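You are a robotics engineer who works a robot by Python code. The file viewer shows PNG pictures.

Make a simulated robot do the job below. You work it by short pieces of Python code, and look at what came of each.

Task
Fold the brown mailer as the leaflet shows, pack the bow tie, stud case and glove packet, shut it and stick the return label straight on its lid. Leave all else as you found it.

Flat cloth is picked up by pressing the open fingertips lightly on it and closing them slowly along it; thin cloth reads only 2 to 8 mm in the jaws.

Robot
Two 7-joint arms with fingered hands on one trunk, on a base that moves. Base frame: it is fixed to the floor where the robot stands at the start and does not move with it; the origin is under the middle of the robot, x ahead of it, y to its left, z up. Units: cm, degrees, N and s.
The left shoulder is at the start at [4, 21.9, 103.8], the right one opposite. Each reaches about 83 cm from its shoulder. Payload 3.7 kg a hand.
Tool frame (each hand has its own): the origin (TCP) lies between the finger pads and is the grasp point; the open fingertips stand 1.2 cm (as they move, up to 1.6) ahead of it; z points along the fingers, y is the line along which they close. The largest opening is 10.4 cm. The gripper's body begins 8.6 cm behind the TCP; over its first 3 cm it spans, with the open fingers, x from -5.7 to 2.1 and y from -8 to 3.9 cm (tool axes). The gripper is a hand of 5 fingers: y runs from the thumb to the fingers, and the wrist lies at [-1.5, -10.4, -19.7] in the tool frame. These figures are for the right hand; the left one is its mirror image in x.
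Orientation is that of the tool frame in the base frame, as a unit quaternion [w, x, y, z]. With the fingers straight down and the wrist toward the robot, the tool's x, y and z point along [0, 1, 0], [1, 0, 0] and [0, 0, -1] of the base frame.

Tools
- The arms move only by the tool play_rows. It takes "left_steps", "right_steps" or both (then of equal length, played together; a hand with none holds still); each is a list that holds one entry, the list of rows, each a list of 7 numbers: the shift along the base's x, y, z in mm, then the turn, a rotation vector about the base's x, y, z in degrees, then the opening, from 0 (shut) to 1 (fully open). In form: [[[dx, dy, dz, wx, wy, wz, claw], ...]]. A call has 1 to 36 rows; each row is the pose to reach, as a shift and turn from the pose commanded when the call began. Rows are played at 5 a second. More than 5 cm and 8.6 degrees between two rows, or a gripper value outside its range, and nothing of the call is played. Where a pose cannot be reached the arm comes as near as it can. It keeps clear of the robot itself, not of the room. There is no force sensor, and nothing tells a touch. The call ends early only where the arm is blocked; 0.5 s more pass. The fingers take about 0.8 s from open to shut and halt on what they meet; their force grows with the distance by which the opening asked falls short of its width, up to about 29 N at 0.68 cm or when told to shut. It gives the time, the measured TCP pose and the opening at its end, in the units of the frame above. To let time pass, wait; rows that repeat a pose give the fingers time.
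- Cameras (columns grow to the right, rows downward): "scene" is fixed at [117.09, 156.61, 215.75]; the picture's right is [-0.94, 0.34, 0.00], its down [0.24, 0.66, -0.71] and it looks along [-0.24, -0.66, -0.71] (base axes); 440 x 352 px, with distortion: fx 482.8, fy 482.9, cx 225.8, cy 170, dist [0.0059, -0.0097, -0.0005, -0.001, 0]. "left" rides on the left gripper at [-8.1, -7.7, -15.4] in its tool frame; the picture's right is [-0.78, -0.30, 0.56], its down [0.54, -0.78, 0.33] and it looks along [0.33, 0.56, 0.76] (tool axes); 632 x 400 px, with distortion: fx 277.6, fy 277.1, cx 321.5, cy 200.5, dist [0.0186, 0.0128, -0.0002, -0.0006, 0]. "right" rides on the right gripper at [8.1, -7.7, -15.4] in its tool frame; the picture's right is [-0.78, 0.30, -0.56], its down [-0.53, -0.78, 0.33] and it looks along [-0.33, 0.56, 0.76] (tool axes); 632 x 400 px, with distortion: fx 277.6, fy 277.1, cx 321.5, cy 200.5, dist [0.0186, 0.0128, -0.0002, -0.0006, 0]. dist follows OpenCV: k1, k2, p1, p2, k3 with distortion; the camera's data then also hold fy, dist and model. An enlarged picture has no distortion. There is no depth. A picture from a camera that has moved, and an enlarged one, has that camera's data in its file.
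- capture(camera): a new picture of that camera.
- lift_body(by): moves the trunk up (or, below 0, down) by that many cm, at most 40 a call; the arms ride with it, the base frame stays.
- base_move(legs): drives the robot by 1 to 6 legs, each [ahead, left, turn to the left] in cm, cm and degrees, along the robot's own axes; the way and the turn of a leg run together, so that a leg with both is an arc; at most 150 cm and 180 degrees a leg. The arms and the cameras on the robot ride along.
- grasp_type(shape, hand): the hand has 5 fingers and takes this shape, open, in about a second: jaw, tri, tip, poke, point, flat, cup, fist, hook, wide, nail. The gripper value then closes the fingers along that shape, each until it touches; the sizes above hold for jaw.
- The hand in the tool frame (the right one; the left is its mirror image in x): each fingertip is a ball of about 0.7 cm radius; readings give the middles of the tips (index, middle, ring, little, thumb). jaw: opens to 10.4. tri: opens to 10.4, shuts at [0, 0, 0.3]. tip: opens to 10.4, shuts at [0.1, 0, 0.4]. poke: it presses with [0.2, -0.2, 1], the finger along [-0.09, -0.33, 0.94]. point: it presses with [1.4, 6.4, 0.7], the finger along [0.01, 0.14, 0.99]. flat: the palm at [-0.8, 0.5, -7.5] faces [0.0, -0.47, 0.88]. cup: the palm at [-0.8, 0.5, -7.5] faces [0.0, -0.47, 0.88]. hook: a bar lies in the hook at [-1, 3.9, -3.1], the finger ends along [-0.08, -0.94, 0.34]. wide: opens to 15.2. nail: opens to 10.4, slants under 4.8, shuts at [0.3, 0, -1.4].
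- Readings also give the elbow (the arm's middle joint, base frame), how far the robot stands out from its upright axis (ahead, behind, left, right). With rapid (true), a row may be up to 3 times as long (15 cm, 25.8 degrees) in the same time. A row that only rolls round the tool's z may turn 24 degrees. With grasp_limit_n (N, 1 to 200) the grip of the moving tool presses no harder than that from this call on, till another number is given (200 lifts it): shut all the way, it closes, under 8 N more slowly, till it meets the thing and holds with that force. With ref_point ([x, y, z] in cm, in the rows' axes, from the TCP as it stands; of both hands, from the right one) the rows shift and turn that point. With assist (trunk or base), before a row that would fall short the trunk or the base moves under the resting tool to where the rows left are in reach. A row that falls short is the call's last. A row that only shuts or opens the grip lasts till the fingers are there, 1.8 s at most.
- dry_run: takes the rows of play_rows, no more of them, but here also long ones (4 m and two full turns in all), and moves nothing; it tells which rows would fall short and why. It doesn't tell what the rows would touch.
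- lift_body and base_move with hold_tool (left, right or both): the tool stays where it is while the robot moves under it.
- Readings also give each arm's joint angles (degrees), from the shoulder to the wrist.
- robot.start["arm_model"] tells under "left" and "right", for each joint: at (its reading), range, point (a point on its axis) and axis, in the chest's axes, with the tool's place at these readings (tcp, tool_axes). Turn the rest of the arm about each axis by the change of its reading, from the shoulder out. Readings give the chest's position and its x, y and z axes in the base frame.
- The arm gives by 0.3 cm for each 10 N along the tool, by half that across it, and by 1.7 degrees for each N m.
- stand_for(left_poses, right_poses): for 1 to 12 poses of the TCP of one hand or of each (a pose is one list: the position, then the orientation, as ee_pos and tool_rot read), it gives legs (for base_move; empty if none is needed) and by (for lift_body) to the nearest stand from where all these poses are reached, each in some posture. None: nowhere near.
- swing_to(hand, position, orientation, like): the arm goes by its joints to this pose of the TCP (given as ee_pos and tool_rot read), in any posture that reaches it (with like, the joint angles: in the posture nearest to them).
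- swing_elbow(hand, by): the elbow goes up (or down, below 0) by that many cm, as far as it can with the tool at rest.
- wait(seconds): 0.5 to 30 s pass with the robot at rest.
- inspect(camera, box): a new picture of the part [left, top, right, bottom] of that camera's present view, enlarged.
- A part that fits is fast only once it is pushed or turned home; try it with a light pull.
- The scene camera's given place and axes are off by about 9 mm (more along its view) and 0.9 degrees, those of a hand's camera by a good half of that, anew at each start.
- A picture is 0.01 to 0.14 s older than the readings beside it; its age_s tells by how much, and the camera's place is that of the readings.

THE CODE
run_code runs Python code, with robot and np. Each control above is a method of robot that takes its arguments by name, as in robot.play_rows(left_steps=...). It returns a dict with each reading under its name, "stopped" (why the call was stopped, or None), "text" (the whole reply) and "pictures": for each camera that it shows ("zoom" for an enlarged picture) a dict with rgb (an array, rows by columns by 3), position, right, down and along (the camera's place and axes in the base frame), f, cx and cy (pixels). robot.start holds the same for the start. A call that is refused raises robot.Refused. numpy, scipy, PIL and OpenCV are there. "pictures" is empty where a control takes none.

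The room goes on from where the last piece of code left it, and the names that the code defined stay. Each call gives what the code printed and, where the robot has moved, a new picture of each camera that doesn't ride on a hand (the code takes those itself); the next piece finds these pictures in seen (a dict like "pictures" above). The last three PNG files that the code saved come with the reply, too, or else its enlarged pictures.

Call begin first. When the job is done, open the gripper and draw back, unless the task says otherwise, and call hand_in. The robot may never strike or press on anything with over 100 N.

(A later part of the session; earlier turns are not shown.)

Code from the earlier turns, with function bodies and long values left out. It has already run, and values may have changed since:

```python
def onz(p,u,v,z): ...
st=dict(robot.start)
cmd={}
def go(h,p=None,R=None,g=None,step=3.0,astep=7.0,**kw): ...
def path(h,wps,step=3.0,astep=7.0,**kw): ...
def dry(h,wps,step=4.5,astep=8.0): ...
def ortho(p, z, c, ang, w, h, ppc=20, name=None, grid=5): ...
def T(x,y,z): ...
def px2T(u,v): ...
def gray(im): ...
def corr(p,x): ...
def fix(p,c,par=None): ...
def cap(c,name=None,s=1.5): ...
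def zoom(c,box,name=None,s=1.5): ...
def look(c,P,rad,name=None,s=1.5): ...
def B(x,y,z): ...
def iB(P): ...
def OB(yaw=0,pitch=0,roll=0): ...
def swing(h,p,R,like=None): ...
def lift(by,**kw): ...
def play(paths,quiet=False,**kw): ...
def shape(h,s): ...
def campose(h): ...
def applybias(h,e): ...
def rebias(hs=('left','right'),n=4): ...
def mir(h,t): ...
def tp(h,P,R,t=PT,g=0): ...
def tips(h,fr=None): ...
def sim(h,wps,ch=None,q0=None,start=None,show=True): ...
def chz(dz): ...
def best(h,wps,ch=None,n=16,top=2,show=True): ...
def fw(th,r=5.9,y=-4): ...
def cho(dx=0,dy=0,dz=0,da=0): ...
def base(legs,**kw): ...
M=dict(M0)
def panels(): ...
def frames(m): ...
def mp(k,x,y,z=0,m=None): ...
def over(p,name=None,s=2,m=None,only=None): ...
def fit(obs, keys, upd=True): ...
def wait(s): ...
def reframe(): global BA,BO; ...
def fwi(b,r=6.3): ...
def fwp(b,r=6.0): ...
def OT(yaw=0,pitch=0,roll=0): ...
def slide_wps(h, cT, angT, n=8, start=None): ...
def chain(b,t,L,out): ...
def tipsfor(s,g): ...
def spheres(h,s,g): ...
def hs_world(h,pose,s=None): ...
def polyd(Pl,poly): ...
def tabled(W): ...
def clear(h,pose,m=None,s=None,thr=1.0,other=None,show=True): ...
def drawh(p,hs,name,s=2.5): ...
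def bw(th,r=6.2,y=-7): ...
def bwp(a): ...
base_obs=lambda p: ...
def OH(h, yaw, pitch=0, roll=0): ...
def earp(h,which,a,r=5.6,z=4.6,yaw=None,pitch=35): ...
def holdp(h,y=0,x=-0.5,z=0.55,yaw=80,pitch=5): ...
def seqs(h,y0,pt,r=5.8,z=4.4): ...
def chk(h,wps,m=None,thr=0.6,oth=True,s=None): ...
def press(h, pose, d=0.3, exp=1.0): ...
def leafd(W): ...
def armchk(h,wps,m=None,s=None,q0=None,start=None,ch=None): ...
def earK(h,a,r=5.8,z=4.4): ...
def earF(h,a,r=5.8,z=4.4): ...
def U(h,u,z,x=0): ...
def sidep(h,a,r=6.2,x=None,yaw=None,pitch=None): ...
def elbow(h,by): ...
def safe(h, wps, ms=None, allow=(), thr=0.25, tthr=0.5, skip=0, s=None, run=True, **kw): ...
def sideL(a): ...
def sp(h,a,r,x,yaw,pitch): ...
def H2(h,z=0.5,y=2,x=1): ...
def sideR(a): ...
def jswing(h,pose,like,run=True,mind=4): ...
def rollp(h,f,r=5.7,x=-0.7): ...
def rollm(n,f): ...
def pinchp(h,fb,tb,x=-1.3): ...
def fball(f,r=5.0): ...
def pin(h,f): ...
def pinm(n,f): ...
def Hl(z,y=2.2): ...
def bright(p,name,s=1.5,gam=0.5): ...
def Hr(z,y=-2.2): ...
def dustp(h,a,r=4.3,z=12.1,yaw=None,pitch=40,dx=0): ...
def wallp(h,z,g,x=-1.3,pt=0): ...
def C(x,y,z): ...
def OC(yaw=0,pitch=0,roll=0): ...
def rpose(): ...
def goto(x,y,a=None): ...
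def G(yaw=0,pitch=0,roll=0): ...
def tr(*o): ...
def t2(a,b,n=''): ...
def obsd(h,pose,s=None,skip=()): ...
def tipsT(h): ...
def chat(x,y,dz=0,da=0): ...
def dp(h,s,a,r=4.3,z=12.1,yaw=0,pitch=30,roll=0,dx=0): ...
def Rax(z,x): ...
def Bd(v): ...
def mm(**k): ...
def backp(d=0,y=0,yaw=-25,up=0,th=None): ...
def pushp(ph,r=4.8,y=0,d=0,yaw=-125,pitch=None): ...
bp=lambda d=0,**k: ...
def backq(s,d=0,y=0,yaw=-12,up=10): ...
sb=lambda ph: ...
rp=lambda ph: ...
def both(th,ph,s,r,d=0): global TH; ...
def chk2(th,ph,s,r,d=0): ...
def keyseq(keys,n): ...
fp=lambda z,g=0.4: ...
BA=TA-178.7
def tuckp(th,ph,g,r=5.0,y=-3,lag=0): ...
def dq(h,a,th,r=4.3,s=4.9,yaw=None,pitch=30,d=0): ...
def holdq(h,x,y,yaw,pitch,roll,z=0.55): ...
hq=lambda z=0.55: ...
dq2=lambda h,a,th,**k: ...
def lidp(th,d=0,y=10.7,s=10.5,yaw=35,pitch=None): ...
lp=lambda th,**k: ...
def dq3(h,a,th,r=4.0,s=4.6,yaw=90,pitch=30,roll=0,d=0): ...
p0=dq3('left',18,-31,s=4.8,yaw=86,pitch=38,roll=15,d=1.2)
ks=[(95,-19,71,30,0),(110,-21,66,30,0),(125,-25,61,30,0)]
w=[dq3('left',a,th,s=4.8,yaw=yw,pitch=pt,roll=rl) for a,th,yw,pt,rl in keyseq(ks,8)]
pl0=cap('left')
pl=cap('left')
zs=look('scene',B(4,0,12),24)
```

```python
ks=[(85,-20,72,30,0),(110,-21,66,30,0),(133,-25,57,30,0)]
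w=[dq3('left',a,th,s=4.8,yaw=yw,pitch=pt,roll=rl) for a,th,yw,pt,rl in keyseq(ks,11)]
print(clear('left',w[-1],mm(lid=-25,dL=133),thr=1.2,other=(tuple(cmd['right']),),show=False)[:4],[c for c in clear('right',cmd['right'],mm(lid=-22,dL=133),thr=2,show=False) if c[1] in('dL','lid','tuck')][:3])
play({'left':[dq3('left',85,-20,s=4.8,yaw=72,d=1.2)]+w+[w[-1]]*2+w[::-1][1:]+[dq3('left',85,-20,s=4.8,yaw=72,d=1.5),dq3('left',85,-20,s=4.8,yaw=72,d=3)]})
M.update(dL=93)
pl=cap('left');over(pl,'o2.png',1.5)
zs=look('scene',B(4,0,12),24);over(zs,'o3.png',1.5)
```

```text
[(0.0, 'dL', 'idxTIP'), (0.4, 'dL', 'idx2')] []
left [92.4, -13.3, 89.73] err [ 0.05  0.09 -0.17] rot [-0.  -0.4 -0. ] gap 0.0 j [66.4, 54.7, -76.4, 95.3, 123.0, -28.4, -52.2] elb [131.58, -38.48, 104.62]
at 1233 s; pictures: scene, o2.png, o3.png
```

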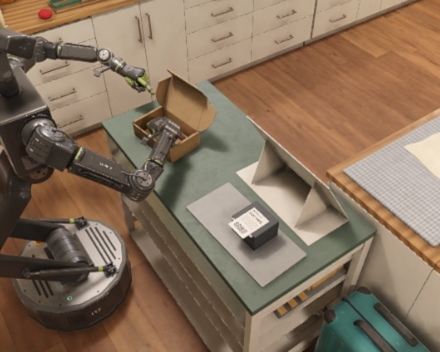

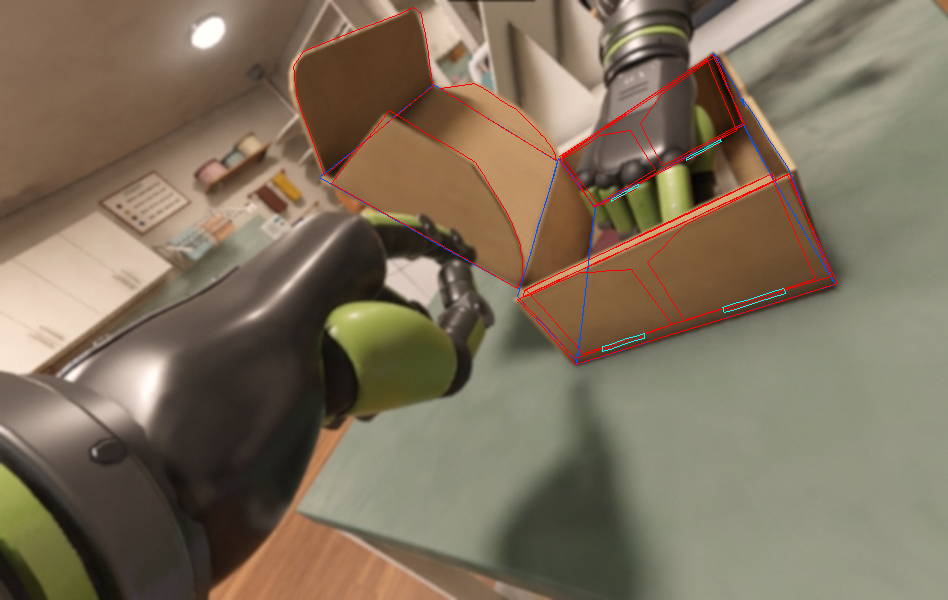

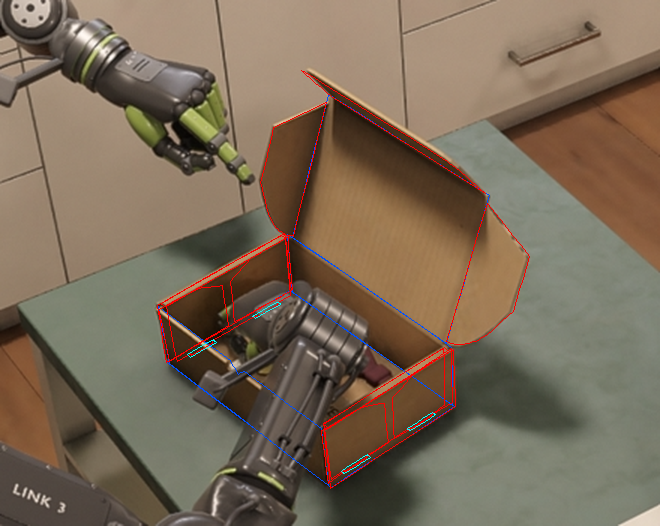

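```python
p,R_,g=cmd['left'];safe('left',[(p+Bd([-3,9,9]),R_,0)])
p,R_,g=cmd['right']
path('right',[(p+Bd([0,-0.3,2]),R_,0),(p+Bd([0,-1.5,6]),R_,0),(p+Bd([-3,-5,14]),R_,0)],step=1.5)
rebias('right',2)
w=[(B(-9,-6,17),OB(40,3),0)]
safe('right',w)
shape('right','jaw');go('right',g=0.4)
safe('right',[fp(12)])
rebias('right',2)
pr=cap('right');over(pr,'o1.png',1.5)
a=ortho(pr,81.2,B(0,0,0)[:2],BA,26,18,30,'a.png',grid=2)
```

```text
left [99.08, -20.3, 98.72] err [ 0.15 -0.07 -0.18] rot [ 0.1 -0.3 -0. ] gap 0.0 j [69.4, 71.4, -67.4, 103.9, 130.4, -40.8, -51.0] elb [139.54, -40.93, 108.79]
right [91.97, 10.27, 93.11] err [-0.09 -0.06  0.18] rot [-0.  -0.   0.1] gap 9.62 j [60.1, 47.2, -53.0, 100.9, 102.4, -63.3, -49.6] elb [106.31, 48.67, 101.89]
bias right [-0.08 -0.03  0.08 -0.16 -0.04 -0.02]
right [94.32, 16.92, 96.79] err [ 0.08 -0.02 -0.21] rot [0.2 0.  0.1] gap 9.62 j [67.8, 58.9, -54.6, 119.5, 83.4, -69.8, 6.3] elb [108.37, 53.61, 106.35]
jaw [[0.57, 5.87, 0.32], [-1.09, 5.02, 0.55], [-2.64, 5.27, 0.15], [-4.24, 4.76, -1.42], [0.2, -5.48, 0.33]] 9.31
right [94.33, 16.91, 96.8] err [ 0.09 -0.03 -0.2 ] rot [0.2 0.  0.2] gap 4.25 j [67.8, 58.9, -54.6, 119.4, 83.4, -69.8, 6.2] elb [108.37, 53.61, 106.35]
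right [96.31, 10.08, 91.85] err [ 0.1  -0.05 -0.15] rot [ 0.  -0.2 -0. ] gap 4.29 j [67.8, 38.5, -66.4, 126.2, 46.1, -93.8, 65.7] elb [103.28, 44.23, 103.17]
bias right [ 0.01 -0.21 -0.14  0.01 -0.21  0.04]
at 1246 s; pictures: scene, o1.png, a.png
```

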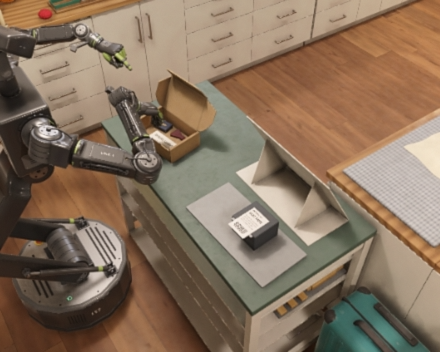

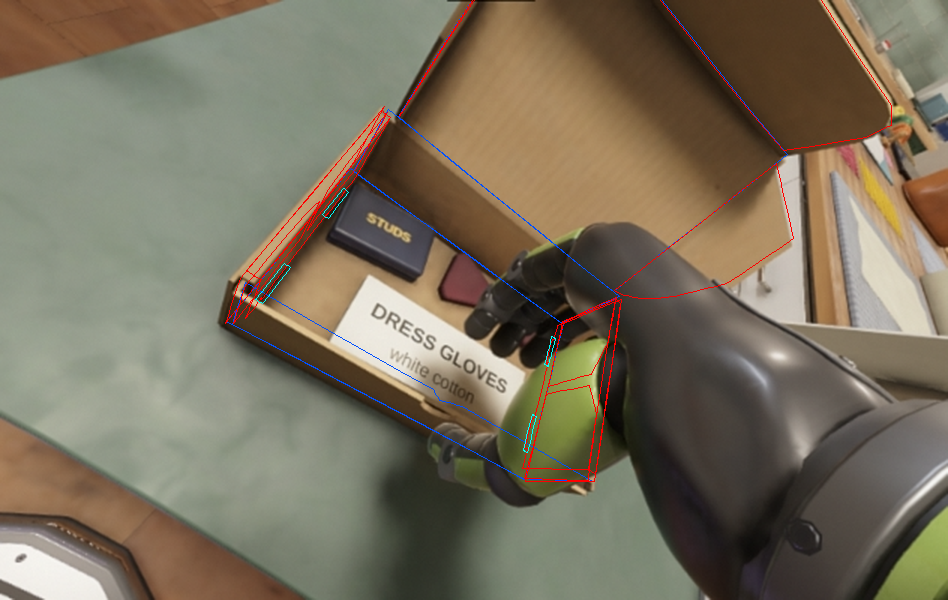

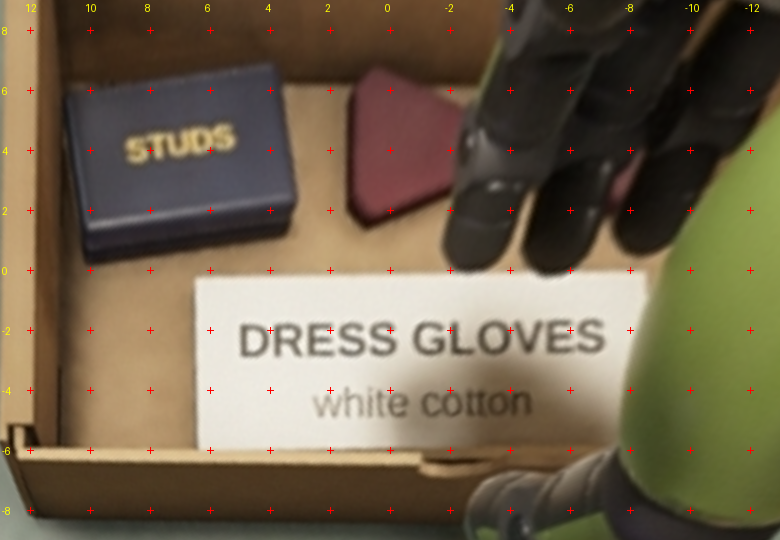

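```python
z4=look('right',B(3,9,2),6);bright(z4,'z4.png',1.5,0.7)
a=ortho(z4,82.3,B(3,8,0)[:2],BA,12,12,55,'a.png',grid=1)
print(iB(z4['position']))
```

```text
[-15.84   9.03  27.76]
at 1246 s; pictures: z4.png, a.png
```

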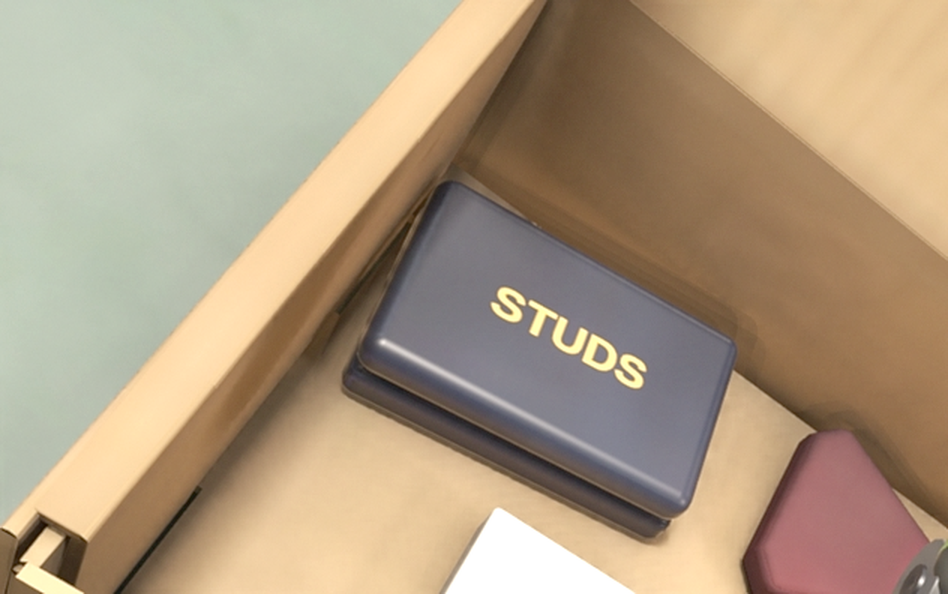

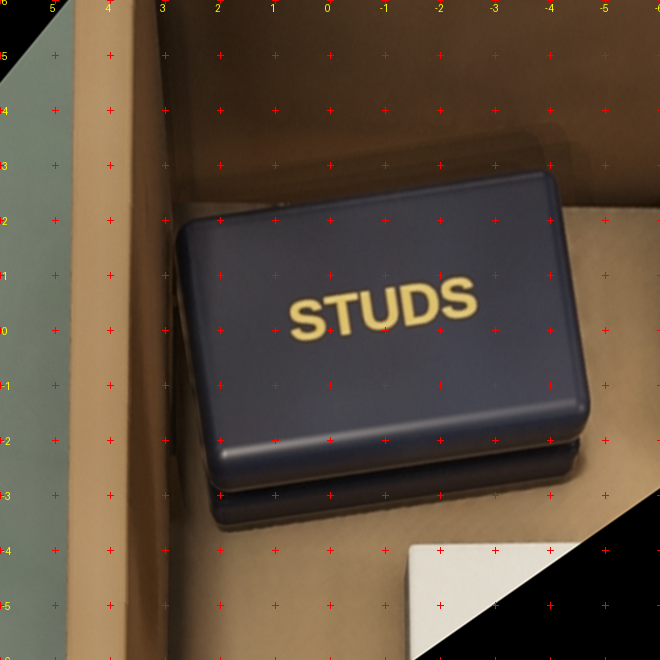

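```python
go('right',g=0,grasp_limit_n=10)
sp=lambda z,y=7.3:(B(2.6,y,z),OB(0,8),0)
print(clear('right',sp(3.4),thr=1.5))
safe('right',[(B(-2,6,11),OB(0,5),0),sp(5)])
rebias('right',2)
for z in (4.0,3.7,3.5,3.3,3.1):
    go('right',*sp(z),quiet=True);e=st['right_ee_pos'][2]-cmd['right'][0][2];print(z,round(e,2),iB(T(*tipsT('right')[0]))[2],iB(T(*tipsT('right')[4]))[2])
    if e>0.27: break
zc=z
```

```text
right [96.17, 9.98, 91.88] err [-0.05  0.06  0.03] rot [ 0.1 -0.   0.1] gap 0.0 j [67.8, 38.5, -66.4, 126.0, 46.2, -93.7, 65.5] elb [103.35, 43.97, 103.23]
    [(0.9, 'K', 'mid1'), (0.9, 'lid', 'mid1'), (1.2, 'K', 'ring1'), (1.2, 'dL', 'idx0'), (1.2, 'lid', 'ring1')]
[(0.9, 'K', 'mid1'), (0.9, 'lid', 'mid1'), (1.2, 'K', 'ring1'), (1.2, 'dL', 'idx0'), (1.2, 'lid', 'ring1')]
right [89.35, -0.16, 85.07] err [-0.14 -0.11  0.07] rot [ 0.4 -0.3  0.1] gap 0.0 j [64.5, 23.2, -75.2, 102.7, 27.5, -79.0, 65.1] elb [102.48, 35.92, 99.71]
bias right [-0.27 -0.04  0.07  0.44 -0.17  0.07]
4.0 0.12 3.75 3.9099999999999966
3.7 0.03 3.3599999999999994 3.519999999999996
3.5 0.11 3.230000000000004 3.4000000000000057
3.3 0.27 3.1899999999999977 3.3599999999999994
at 1253 s; pictures: scene
```

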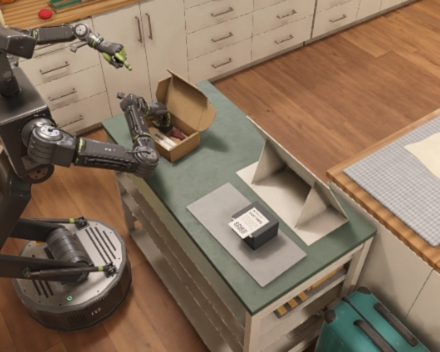

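```python
go('right',*sp(3.3,5.8),step=0.3)
go('right',*sp(5,5.8),step=1)
go('right',B(-5,1,11),OB(0,3),step=2)
pr=cap('right');over(pr,'o1.png',1.5)
z4=look('right',B(3,8,2),7)
a=ortho(z4,82.4,B(3,7,0)[:2],BA,14,12,50,'a.png',grid=1)
```

```text
right [88.97, 1.36, 83.42] err [0.13 0.06 0.12] rot [-0.5  0.1  0.1] gap 0.0 j [62.5, 26.5, -76.1, 104.1, 25.7, -75.6, 65.9] elb [103.05, 37.77, 98.72]
right [89.06, 1.55, 85.0] err [0.22 0.25 0.  ] rot [-0.2  0.1 -0.1] gap 0.0 j [63.8, 26.5, -75.0, 105.2, 27.4, -77.6, 65.2] elb [102.92, 37.73, 99.94]
right [93.93, 9.35, 91.1] err [0.29 0.45 0.1 ] rot [-0.2  0.3 -0.1] gap 0.0 j [67.6, 38.9, -68.7, 123.3, 41.7, -88.5, 64.9] elb [103.46, 44.16, 103.04]
at 1257 s; pictures: scene, o1.png, a.png
```

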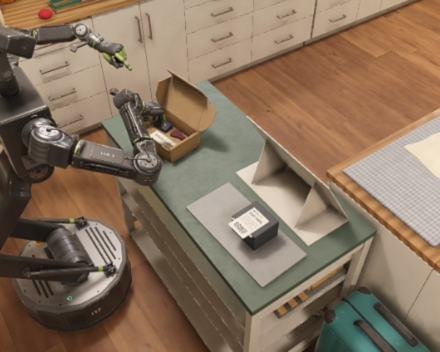

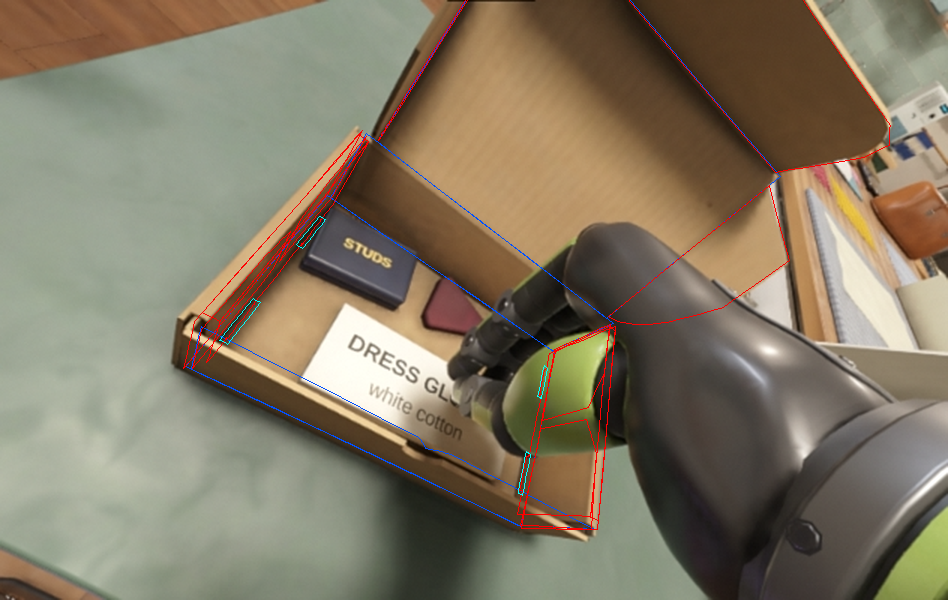

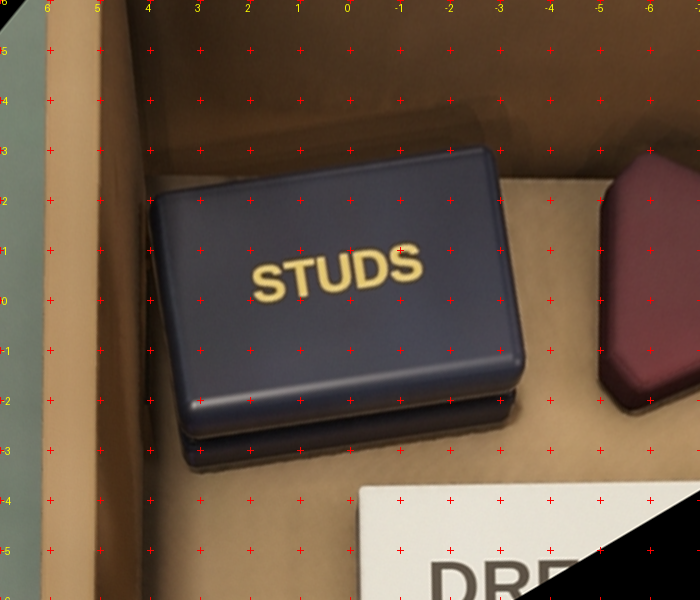

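```python
safe('right',[(B(0,6,7),OB(0,6),0),sp(4.3,7.6)])
rebias('right',2)
for z in (3.5,3.2,3.0,2.8,2.6,2.4):
    go('right',*sp(z,7.6),quiet=True);e=st['right_ee_pos'][2]-cmd['right'][0][2];print(z,round(e,2),round(iB(T(*tipsT('right')[0]))[2],2),round(iB(T(*tipsT('right')[4]))[2],2))
    if e>0.45: break
zc=z
z4=look('right',B(3,7,2),6,'z4.png')
```

```text
right [89.75, 0.14, 84.13] err [ 0.13  0.46 -0.17] rot [-0.3  0.3 -0.1] gap 0.0 j [63.6, 24.0, -76.6, 103.8, 25.7, -77.9, 67.1] elb [102.91, 36.35, 99.38]
bias right [ 0.31  0.25 -0.02 -0.28  0.21 -0.05]
3.5 -0.06 3.05 3.23
3.2 0.21 3.02 3.13
3.0 0.39 3.0 3.11
2.8 0.67 3.08 3.28
at 1262 s; pictures: scene, z4.png
```

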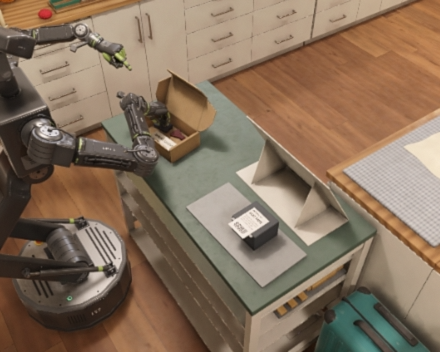

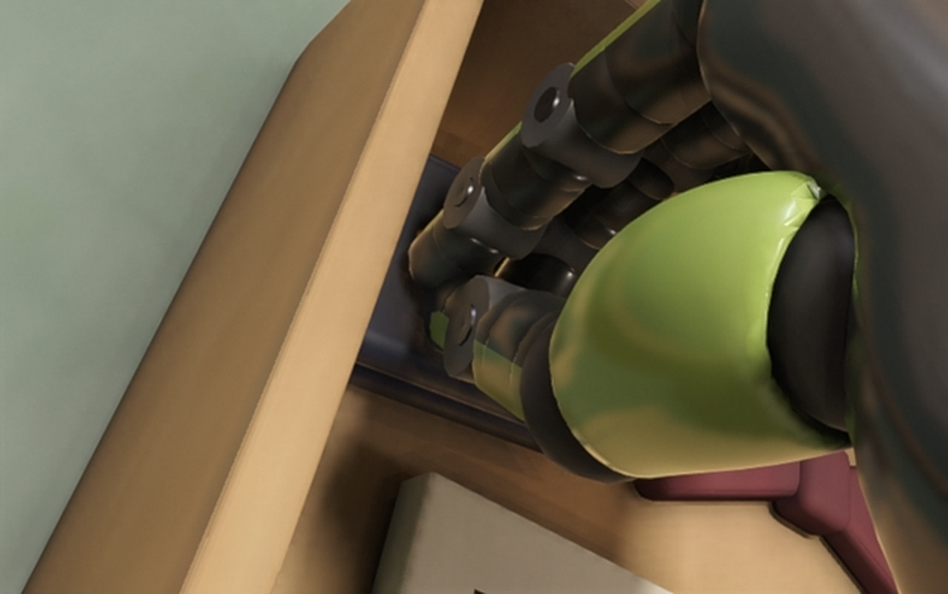

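```python
go('right',*sp(3.0,7.6),quiet=True)
go('right',*sp(3.0,6.0),step=0.3)
go('right',*sp(5,6.0),step=1)
go('right',B(-5,1,11),OB(0,3),step=2)
rebias('right',2)
pr=cap('right');over(pr,'o1.png',1.5)
z4=look('right',B(3,8,2),7)
a=ortho(z4,82.4,B(3,7,0)[:2],BA,14,12,50,'a.png',grid=1)
```

```text
right [88.7, 0.82, 83.43] err [-0.23 -0.3   0.43] rot [ 0.   0.1 -0. ] gap 0.0 j [62.8, 25.3, -76.1, 102.5, 25.9, -75.6, 65.4] elb [103.08, 37.05, 99.01]
right [88.86, 0.98, 85.07] err [-0.07 -0.14  0.07] rot [ 0.3  0.  -0.2] gap 0.0 j [64.2, 25.3, -74.9, 103.8, 27.7, -78.1, 64.6] elb [102.64, 37.17, 99.8]
right [93.46, 8.61, 91.11] err [-0.18 -0.29  0.11] rot [ 0.1 -0.1 -0.2] gap 0.0 j [68.1, 37.5, -68.8, 121.2, 41.8, -88.5, 64.2] elb [103.09, 43.54, 103.0]
bias right [-0.14 -0.22 -0.07  0.01 -0.01 -0.08]
at 1268 s; pictures: scene, o1.png, a.png
```

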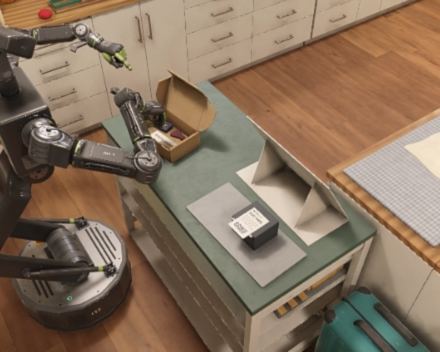

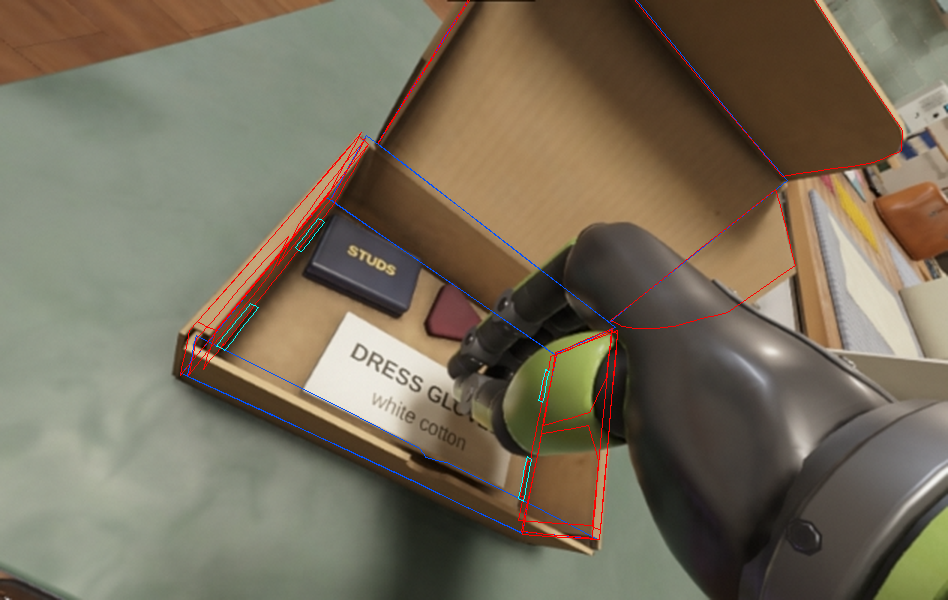

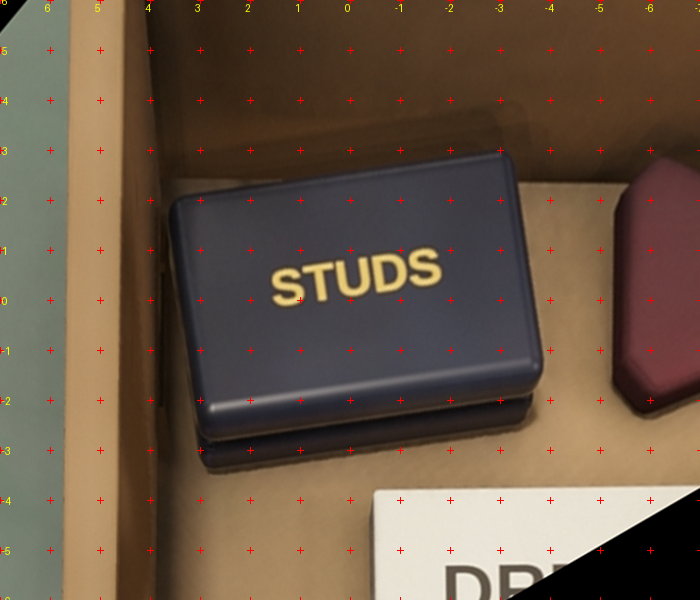

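```python
M.update(x=-0.1,y=0.1,yaw=0.1)
fit([(pr,1.5,186,346,'F',-14.7,11.55),(pr,1.5,174,376,'base',-7.65,11.95),(pr,1.5,178,331,'sL',-7.65,18.95),(pr,1.5,360,135,'sL',7.65,18.95),(pr,1.5,592,552,'F',-14.7,-11.55),(pr,1.5,527,542,'base',-7.65,-11.95),(pr,1.5,784,177,'tuck',29.3,-10.35),(pr,1.5,796,266,'dR',26.5,-17)],['x','y','yaw','F','lid']);reframe()
for n,(u,v) in dict(lb=(335,212),rb=(422,262),rf=(402,307),lf=(306,263)).items(): print(n,iB(onz(pr,u/1.5,v/1.5,82.1)))
print('glove corner',iB(onz(pr,348/1.5,312/1.5,81.2)),'bow',iB(onz(pr,428/1.5,322/1.5,81.3)))
shape('right','point');go('right',g=0,grasp_limit_n=200)
for yaw,pt,rl in ((0,10,0),(10,5,0),(25,10,0),(25,0,0)):
    print(yaw,pt,[[c for c in clear('right',holdq('right',x,4.2,yaw,pt,rl,2.0),thr=2,show=False) if c[1] not in('base','table')][:2] for x in (-0.5,2.6)])
for yaw,pt,rl in ((75,12,12),(75,8,12),(80,5,12),(65,10,8)):
    print(yaw,pt,[[c for c in clear('right',holdq('right',x,y,yaw,pt,rl,1.5),thr=2,show=False) if c[1] not in('base','table')][:3] for x,y in ((0.6,10.2),(0.8,8.7))])
```

```text
{'x': -0.28, 'y': 0.08, 'yaw': -0.31, 'F': 86.02, 'lid': -22.06} res [-2. -1. -2.  1.  5.  2. -0. -2.  3. -1. -6. -2. -2.  2. -1.  2.]
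B at T [19.08 -1.97 80.  ] ang -168.85775530008397
lb [ 5.57 10.54  2.1 ]
rb [6.34 3.66 2.1 ]
rf [2.03 3.46 2.1 ]
lf [ 0.97 10.07  2.1 ]
glove corner [0.04 6.29 1.2 ] bow [2.66 1.06 1.3 ]
point [[1.34, 6.48, -0.09], [-0.96, -0.73, -5.42], [-2.52, -1.01, -5.98], [-3.73, -1.13, -5.92], [1.94, 3.37, -2.79]] 0.0
right [93.53, 8.62, 90.92] err [ 0.03 -0.06 -0.01] rot [ 0.1 -0.1  0. ] gap 9.6 j [67.9, 37.6, -68.7, 121.6, 41.8, -88.7, 64.4] elb [103.14, 43.49, 102.91]
0 10 [[(-0.9, 'F', 'mid2'), (-0.8, 'F', 'lit2')], [(-0.4, 'F', 'thumb0'), (1.4, 'F', 'litTIP')]]
10 5 [[(-1.0, 'F', 'thumb1'), (-0.3, 'F', 'midTIP')], [(0.7, 'F', 'thumb0')]]
25 10 [[(-0.9, 'F', 'thumb1'), (0.5, 'F', 'midTIP')], [(0.7, 'F', 'thumb0')]]
25 0 [[(-0.7, 'F', 'thumb1'), (1.4, 'F', 'mid2')], []]
75 12 [[(0.1, 'iL', 'idx2'), (0.1, 'iL', 'idxTIP'), (0.5, 'eKL', 'idx2')], [(1.6, 'iL', 'idx2'), (1.6, 'iL', 'idxTIP'), (2.0, 'eKL', 'idx2')]]
75 8 [[(-0.0, 'iL', 'idx2'), (0.1, 'iL', 'idxTIP'), (0.3, 'eKL', 'idx2')], [(1.5, 'iL', 'idx2'), (1.6, 'iL', 'idxTIP'), (1.8, 'eKL', 'idx2')]]
80 5 [[(-0.1, 'iL', 'idx2'), (0.1, 'iL', 'idxTIP'), (0.2, 'eKL', 'idx2')], [(1.4, 'iL', 'idx2'), (1.6, 'iL', 'idxTIP'), (1.7, 'eKL', 'idx2')]]
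65 10 [[(0.1, 'iL', 'idx2'), (0.1, 'iL', 'idxTIP'), (0.4, 'eKL', 'idx2')], [(1.6, 'iL', 'idx2'), (1.6, 'iL', 'idxTIP'), (1.9, 'eKL', 'idx2')]]
at 1274 s; pictures: scene
```

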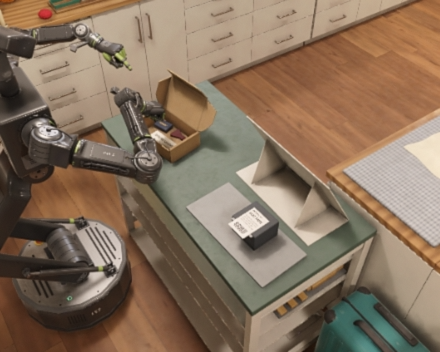

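```python
hf=lambda x,y,z,yaw=62:holdq('right',x,y,yaw,10,8,z)
print([c for c in clear('right',hf(2.3,4.1,2.1),thr=2,show=False) if c[1] not in('base','table')][:3],[c for c in clear('right',hf(0.3,4.1,2.1),thr=2,show=False) if c[1] not in('base','table')][:3])
safe('right',[hf(-2,2,14),hf(0.2,4.1,6),hf(0.2,4.1,3.2)])
rebias('right',2)
print(iB(T(*tipsT('right')[0])))
go('right',*hf(0.2,4.1,2.05),step=0.6)
print(iB(T(*tipsT('right')[0])))
go('right',*hf(2.2,4.1,2.05),step=0.4)
print(iB(T(*tipsT('right')[0])))
go('right',*hf(1.0,4.1,2.3),step=0.6)
go('right',*hf(-0.5,6,5),step=1)
zs=look('scene',B(3,7,2),8,'zs.png')
pl=look('left',B(3,7,2),10,'z5.png')
```

```text
[] [(1.8, 'F', 'thumb0')]
right [89.55, 10.18, 82.05] err [0.23 0.08 0.17] rot [ 0.  -0.   0.2] gap 9.6 j [55.5, 48.1, -67.4, 96.8, 92.7, -42.2, -42.4] elb [107.57, 49.5, 100.57]
bias right [ 0.01  0.05  0.12  0.06 -0.08  0.1 ]
[0.15 3.99 3.43]
right [89.48, 10.39, 80.86] err [0.16 0.29 0.13] rot [ 0.1 -0.1  0. ] gap 9.6 j [54.1, 47.5, -67.4, 95.4, 92.9, -41.3, -44.2] elb [107.4, 48.86, 99.77]
[-0.05  3.9   2.19]
right [87.69, 9.38, 80.9] err [0.18 0.13 0.17] rot [ 0.1 -0.1  0.2] gap 9.6 j [55.2, 44.4, -66.7, 90.5, 94.4, -43.0, -46.9] elb [106.58, 47.78, 99.42]
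[1.94 4.04 2.17]
right [88.6, 9.81, 80.96] err [ 0.    0.05 -0.02] rot [ 0.1 -0.  -0.1] gap 9.6 j [54.6, 46.2, -66.8, 93.4, 93.5, -42.4, -45.2] elb [107.46, 48.95, 99.74]
right [90.83, 8.78, 83.54] err [ 0.07  0.1  -0.14] rot [0.  0.1 0. ] gap 9.6 j [56.6, 47.5, -67.4, 100.5, 88.2, -42.9, -35.7] elb [106.96, 49.06, 100.78]
at 1284 s; pictures: scene, zs.png, z5.png
```

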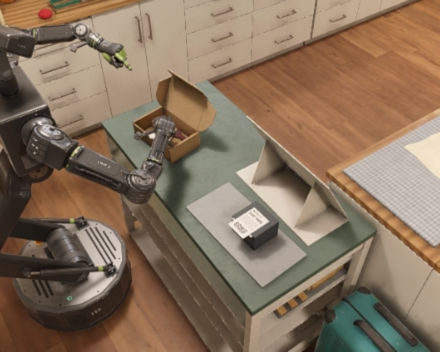

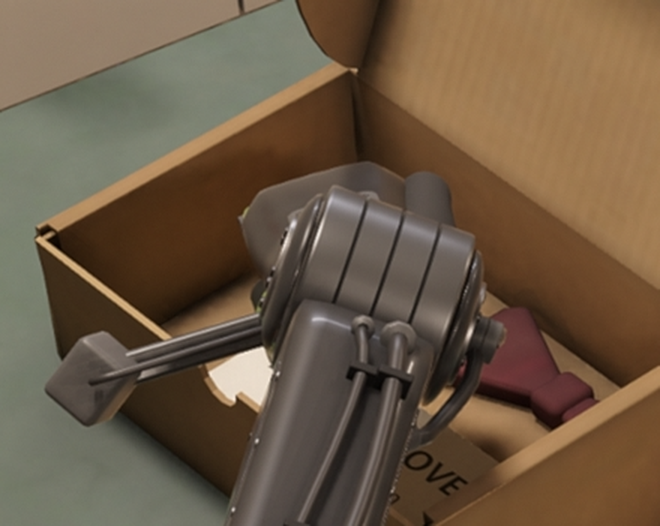

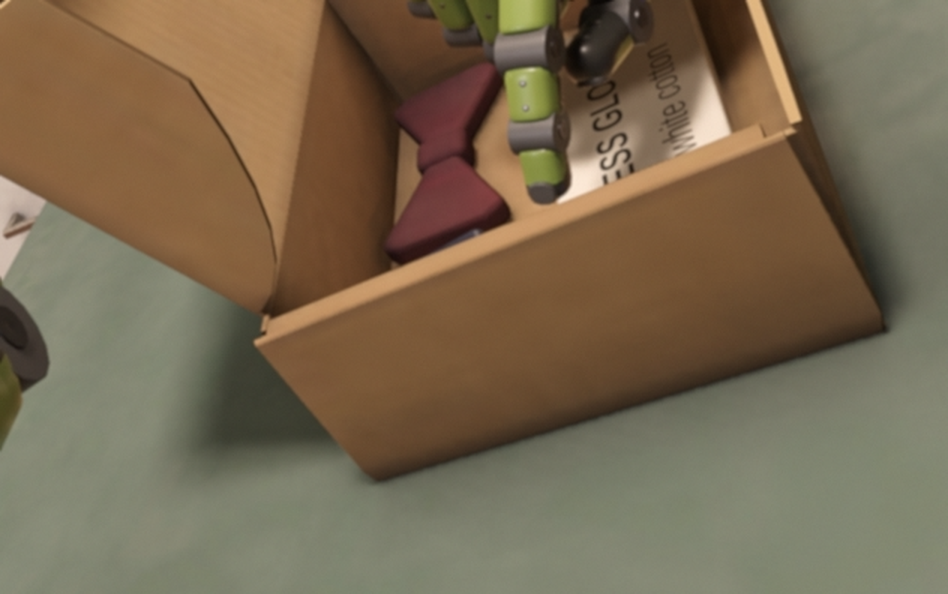

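```python
vw=(B(-9,19,11),OB(0,5),0)
sim('left',[vw])
safe('left',[vw])
pl=cap('left');over(pl,'o2.png',1.5)
z4=look('left',B(3,8,2),7)
a=ortho(z4,82.2,B(3,7,0)[:2],BA,14,12,50,'a.png',grid=1)
```

```text
[  85.   31.  -92.  135.   44. -105.  109.] e 0.0 m 9 elb [ 39. -47. 110.] wr [ 44. -18. 110.]
left [105.26, -5.58, 91.17] err [0.06 0.09 0.17] rot [ 0.5 -0.2 -0.2] gap 0.0 j [77.6, 30.9, -84.9, 134.7, 40.6, -109.6, 103.1] elb [119.97, -31.02, 107.08]
at 1286 s; pictures: scene, o2.png, a.png
```

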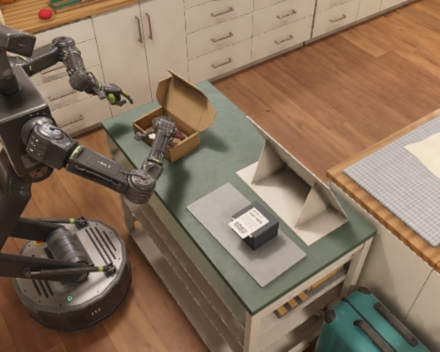

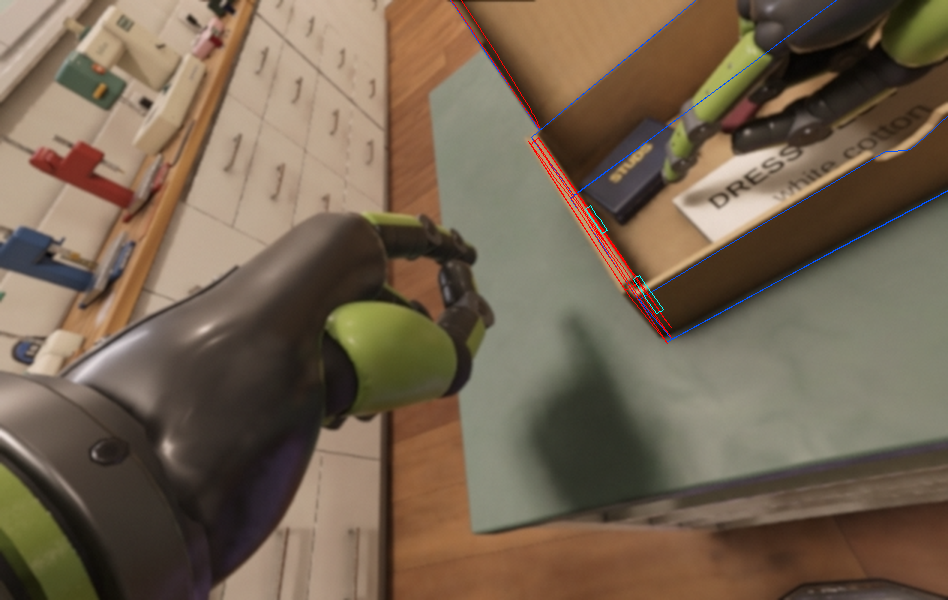

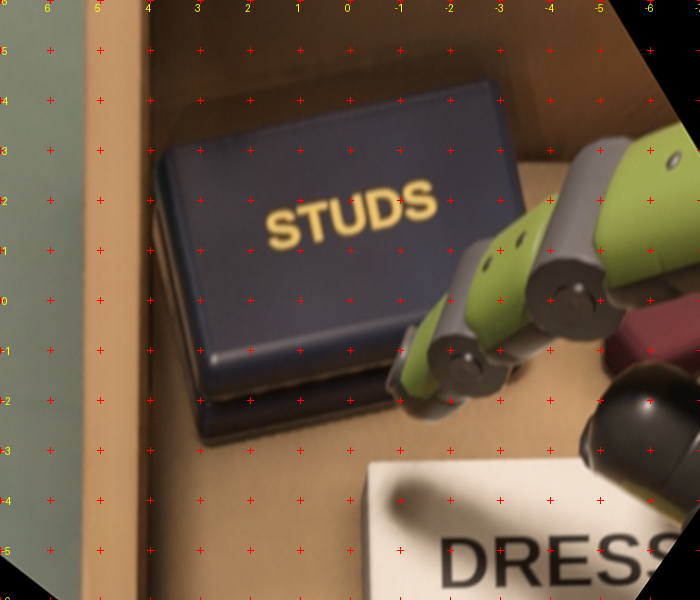

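```python
hg=lambda x,y,z:holdq('right',x,y,70,14,10,z)
safe('right',[hg(0,10.0,5),hg(0,10.15,1.6)],step=1,thr=0.1)
rebias('right',2)
go('right',*hg(0.6,10.35,1.5),step=0.3)
print(iB(T(*tipsT('right')[0])))
z4=look('left',B(3,8,2),7)
a=ortho(z4,81.8,B(3,7,0)[:2],BA,14,12,50,'a.png',grid=1)
```

```text
right [91.2, 4.44, 80.0] err [0.08 0.08 0.04] rot [ 0.2  0.1 -0. ] gap 9.6 j [53.3, 39.6, -67.9, 91.7, 95.6, -40.7, -53.5] elb [106.46, 45.26, 97.85]
bias right [ 0.09  0.14 -0.06  0.17  0.07 -0.04]
right [90.58, 3.99, 79.75] err [-0.09  0.06 -0.11] rot [ 0.2 -0.  -0. ] gap 9.6 j [53.5, 38.2, -67.5, 89.4, 96.3, -41.3, -54.8] elb [106.05, 44.21, 97.3]
[ 0.59 10.24  1.38]
at 1291 s; pictures: scene, a.png
```

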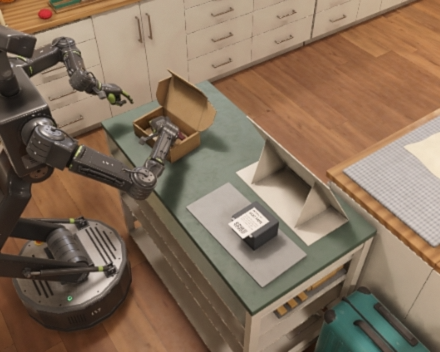

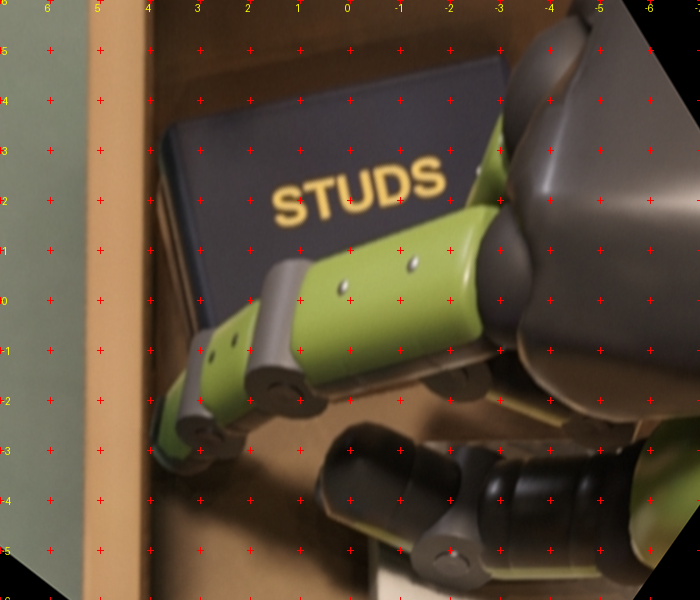

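```python
path('right',[hg(1.15,10.5,1.45),hg(1.3,10.2,1.45),hg(1.5,9.1,1.45)],step=0.2)
print(iB(T(*tipsT('right')[0])))
path('right',[hg(0.3,9.3,1.8),hg(-2,7,6)],step=0.8)
z4=look('left',B(3,8,2),7)
a=ortho(z4,82.2,B(3,7,0)[:2],BA,14,12,50,'a.png',grid=1)
```

```text
right [89.37, 4.51, 79.78] err [ 0.05 -0.17 -0.03] rot [-0.3  0.2 -0. ] gap 0.01 j [53.3, 37.7, -65.8, 86.4, 98.9, -42.8, -58.8] elb [105.88, 44.17, 97.72]
[1.47 9.3  1.39]
right [91.44, 8.09, 84.46] err [-0.16  0.02  0.1 ] rot [-0.3  0.2 -0. ] gap 0.01 j [54.3, 46.7, -63.7, 98.3, 98.8, -44.8, -52.3] elb [107.3, 49.06, 99.75]
at 1296 s; pictures: scene, a.png
```

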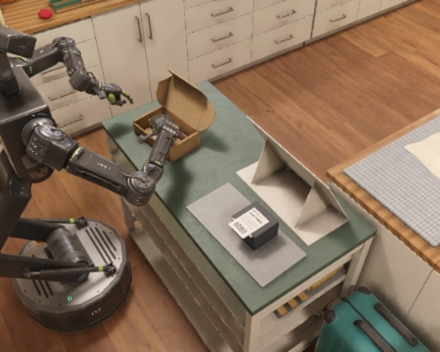

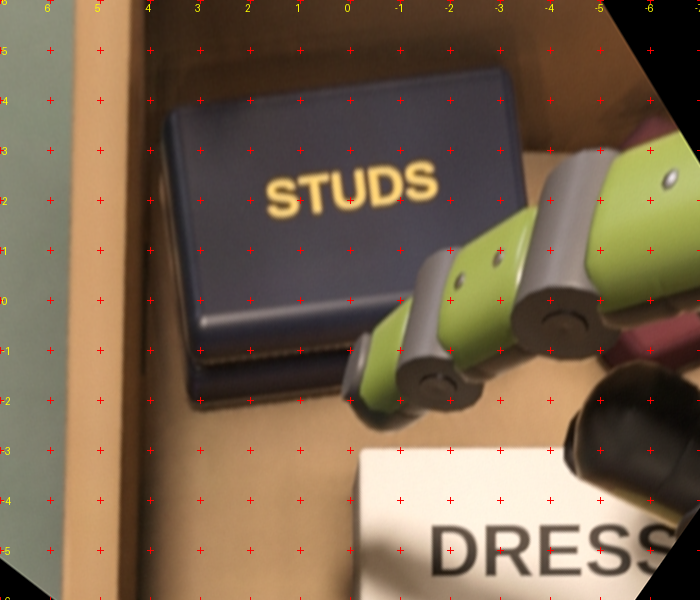

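```python
hg2=lambda x,y,z:holdq('right',x,y,72,9,10,z)
path('right',[hg2(0,10.0,4),hg2(0.3,10.35,1.4)],step=0.8)
path('right',[hg2(1.2,10.62,1.3),hg2(1.75,10.65,1.3)],step=0.25)
print(iB(T(*tipsT('right')[0])))
path('right',[hg2(1.85,9.6,1.3)],step=0.2)
print(iB(T(*tipsT('right')[0])))
path('right',[hg2(0.6,9.6,1.8),hg2(-2.5,6,7)],step=0.8)
z4=look('left',B(3,8,2),7)
a=ortho(z4,82.2,B(3,7,0)[:2],BA,14,12,50,'a.png',grid=1)
```

```text
right [90.84, 4.11, 80.4] err [ 0.04 -0.03  0.08] rot [-0.5 -0.3 -0.2] gap 0.01 j [57.2, 37.4, -69.7, 90.1, 92.2, -45.1, -49.5] elb [105.14, 44.18, 98.91]
right [89.67, 3.13, 80.22] err [ 0.05 -0.12 -0.  ] rot [-0.6 -0.3 -0.2] gap 9.62 j [57.8, 34.8, -69.3, 86.1, 93.1, -45.9, -51.4] elb [104.79, 42.78, 98.8]
[ 1.75 10.65  1.29]
right [89.06, 4.08, 80.24] err [-0.02 -0.08  0.02] rot [-0.6 -0.3 -0.2] gap 0.0 j [57.4, 35.7, -68.5, 85.6, 94.5, -46.6, -53.4] elb [104.89, 43.12, 98.26]
[1.85 9.66 1.35]
right [91.49, 9.02, 85.85] err [-0.   -0.24 -0.07] rot [-0.6 -0.2 -0.2] gap 0.0 j [60.0, 47.4, -66.6, 99.8, 96.8, -49.4, -47.4] elb [106.45, 48.63, 101.85]
at 1304 s; pictures: scene, a.png
```

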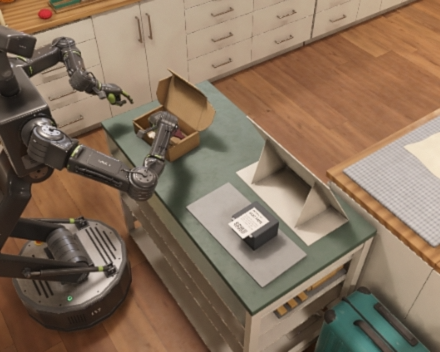

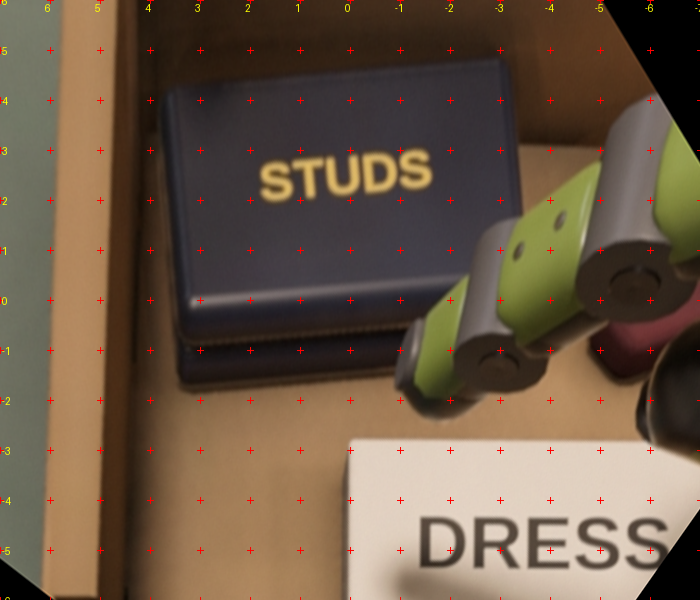

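```python
safe('left',[(B(-6,24,18),OH('left',35,12),0),(B(-4,30,22),OH('left',60,20),0)])
p,R_,g=cmd['right']
path('right',[(p+Bd([-1,-3,8]),R_,0),(B(-9,-6,17),OB(40,3),0)],step=2)
shape('right','jaw');go('right',g=0.4)
safe('right',[fp(12)])
rebias('right',2)
pr=cap('right');over(pr,'o1.png',1.5)
```

```text
left [105.3, -17.85, 101.84] err [-0.05 -0.1  -0.16] rot [ 0.2 -0.3 -0.3] gap 0.0 j [86.5, 80.6, -76.7, 125.5, 101.8, -41.7, -7.3] elb [144.29, -41.46, 112.35]
right [94.51, 16.86, 96.98] err [-0.07 -0.1  -0.02] rot [-0.3  0.3 -0.2] gap 0.0 j [75.7, 61.6, -65.4, 120.3, 84.7, -63.6, 8.1] elb [108.81, 54.73, 109.19]
jaw [[0.59, 5.9, 0.29], [-1.19, 5.48, 0.38], [-2.64, 4.93, 0.23], [-4.16, 4.7, -1.54], [0.12, -5.27, 0.32]] 9.66
right [94.55, 16.91, 96.94] err [-0.03 -0.05 -0.06] rot [-0.3  0.1 -0.1] gap 4.04 j [75.6, 61.7, -65.3, 120.3, 84.9, -63.6, 7.8] elb [108.83, 54.53, 109.17]
right [96.69, 10.13, 91.75] err [ 0.17 -0.01 -0.25] rot [ 0.1  0.1 -0.1] gap 4.04 j [73.9, 40.5, -73.9, 127.0, 47.8, -90.0, 70.4] elb [102.86, 44.84, 105.93]
bias right [ 0.01 -0.03 -0.11  0.09  0.15 -0.08]
at 1315 s; pictures: scene, o1.png
```

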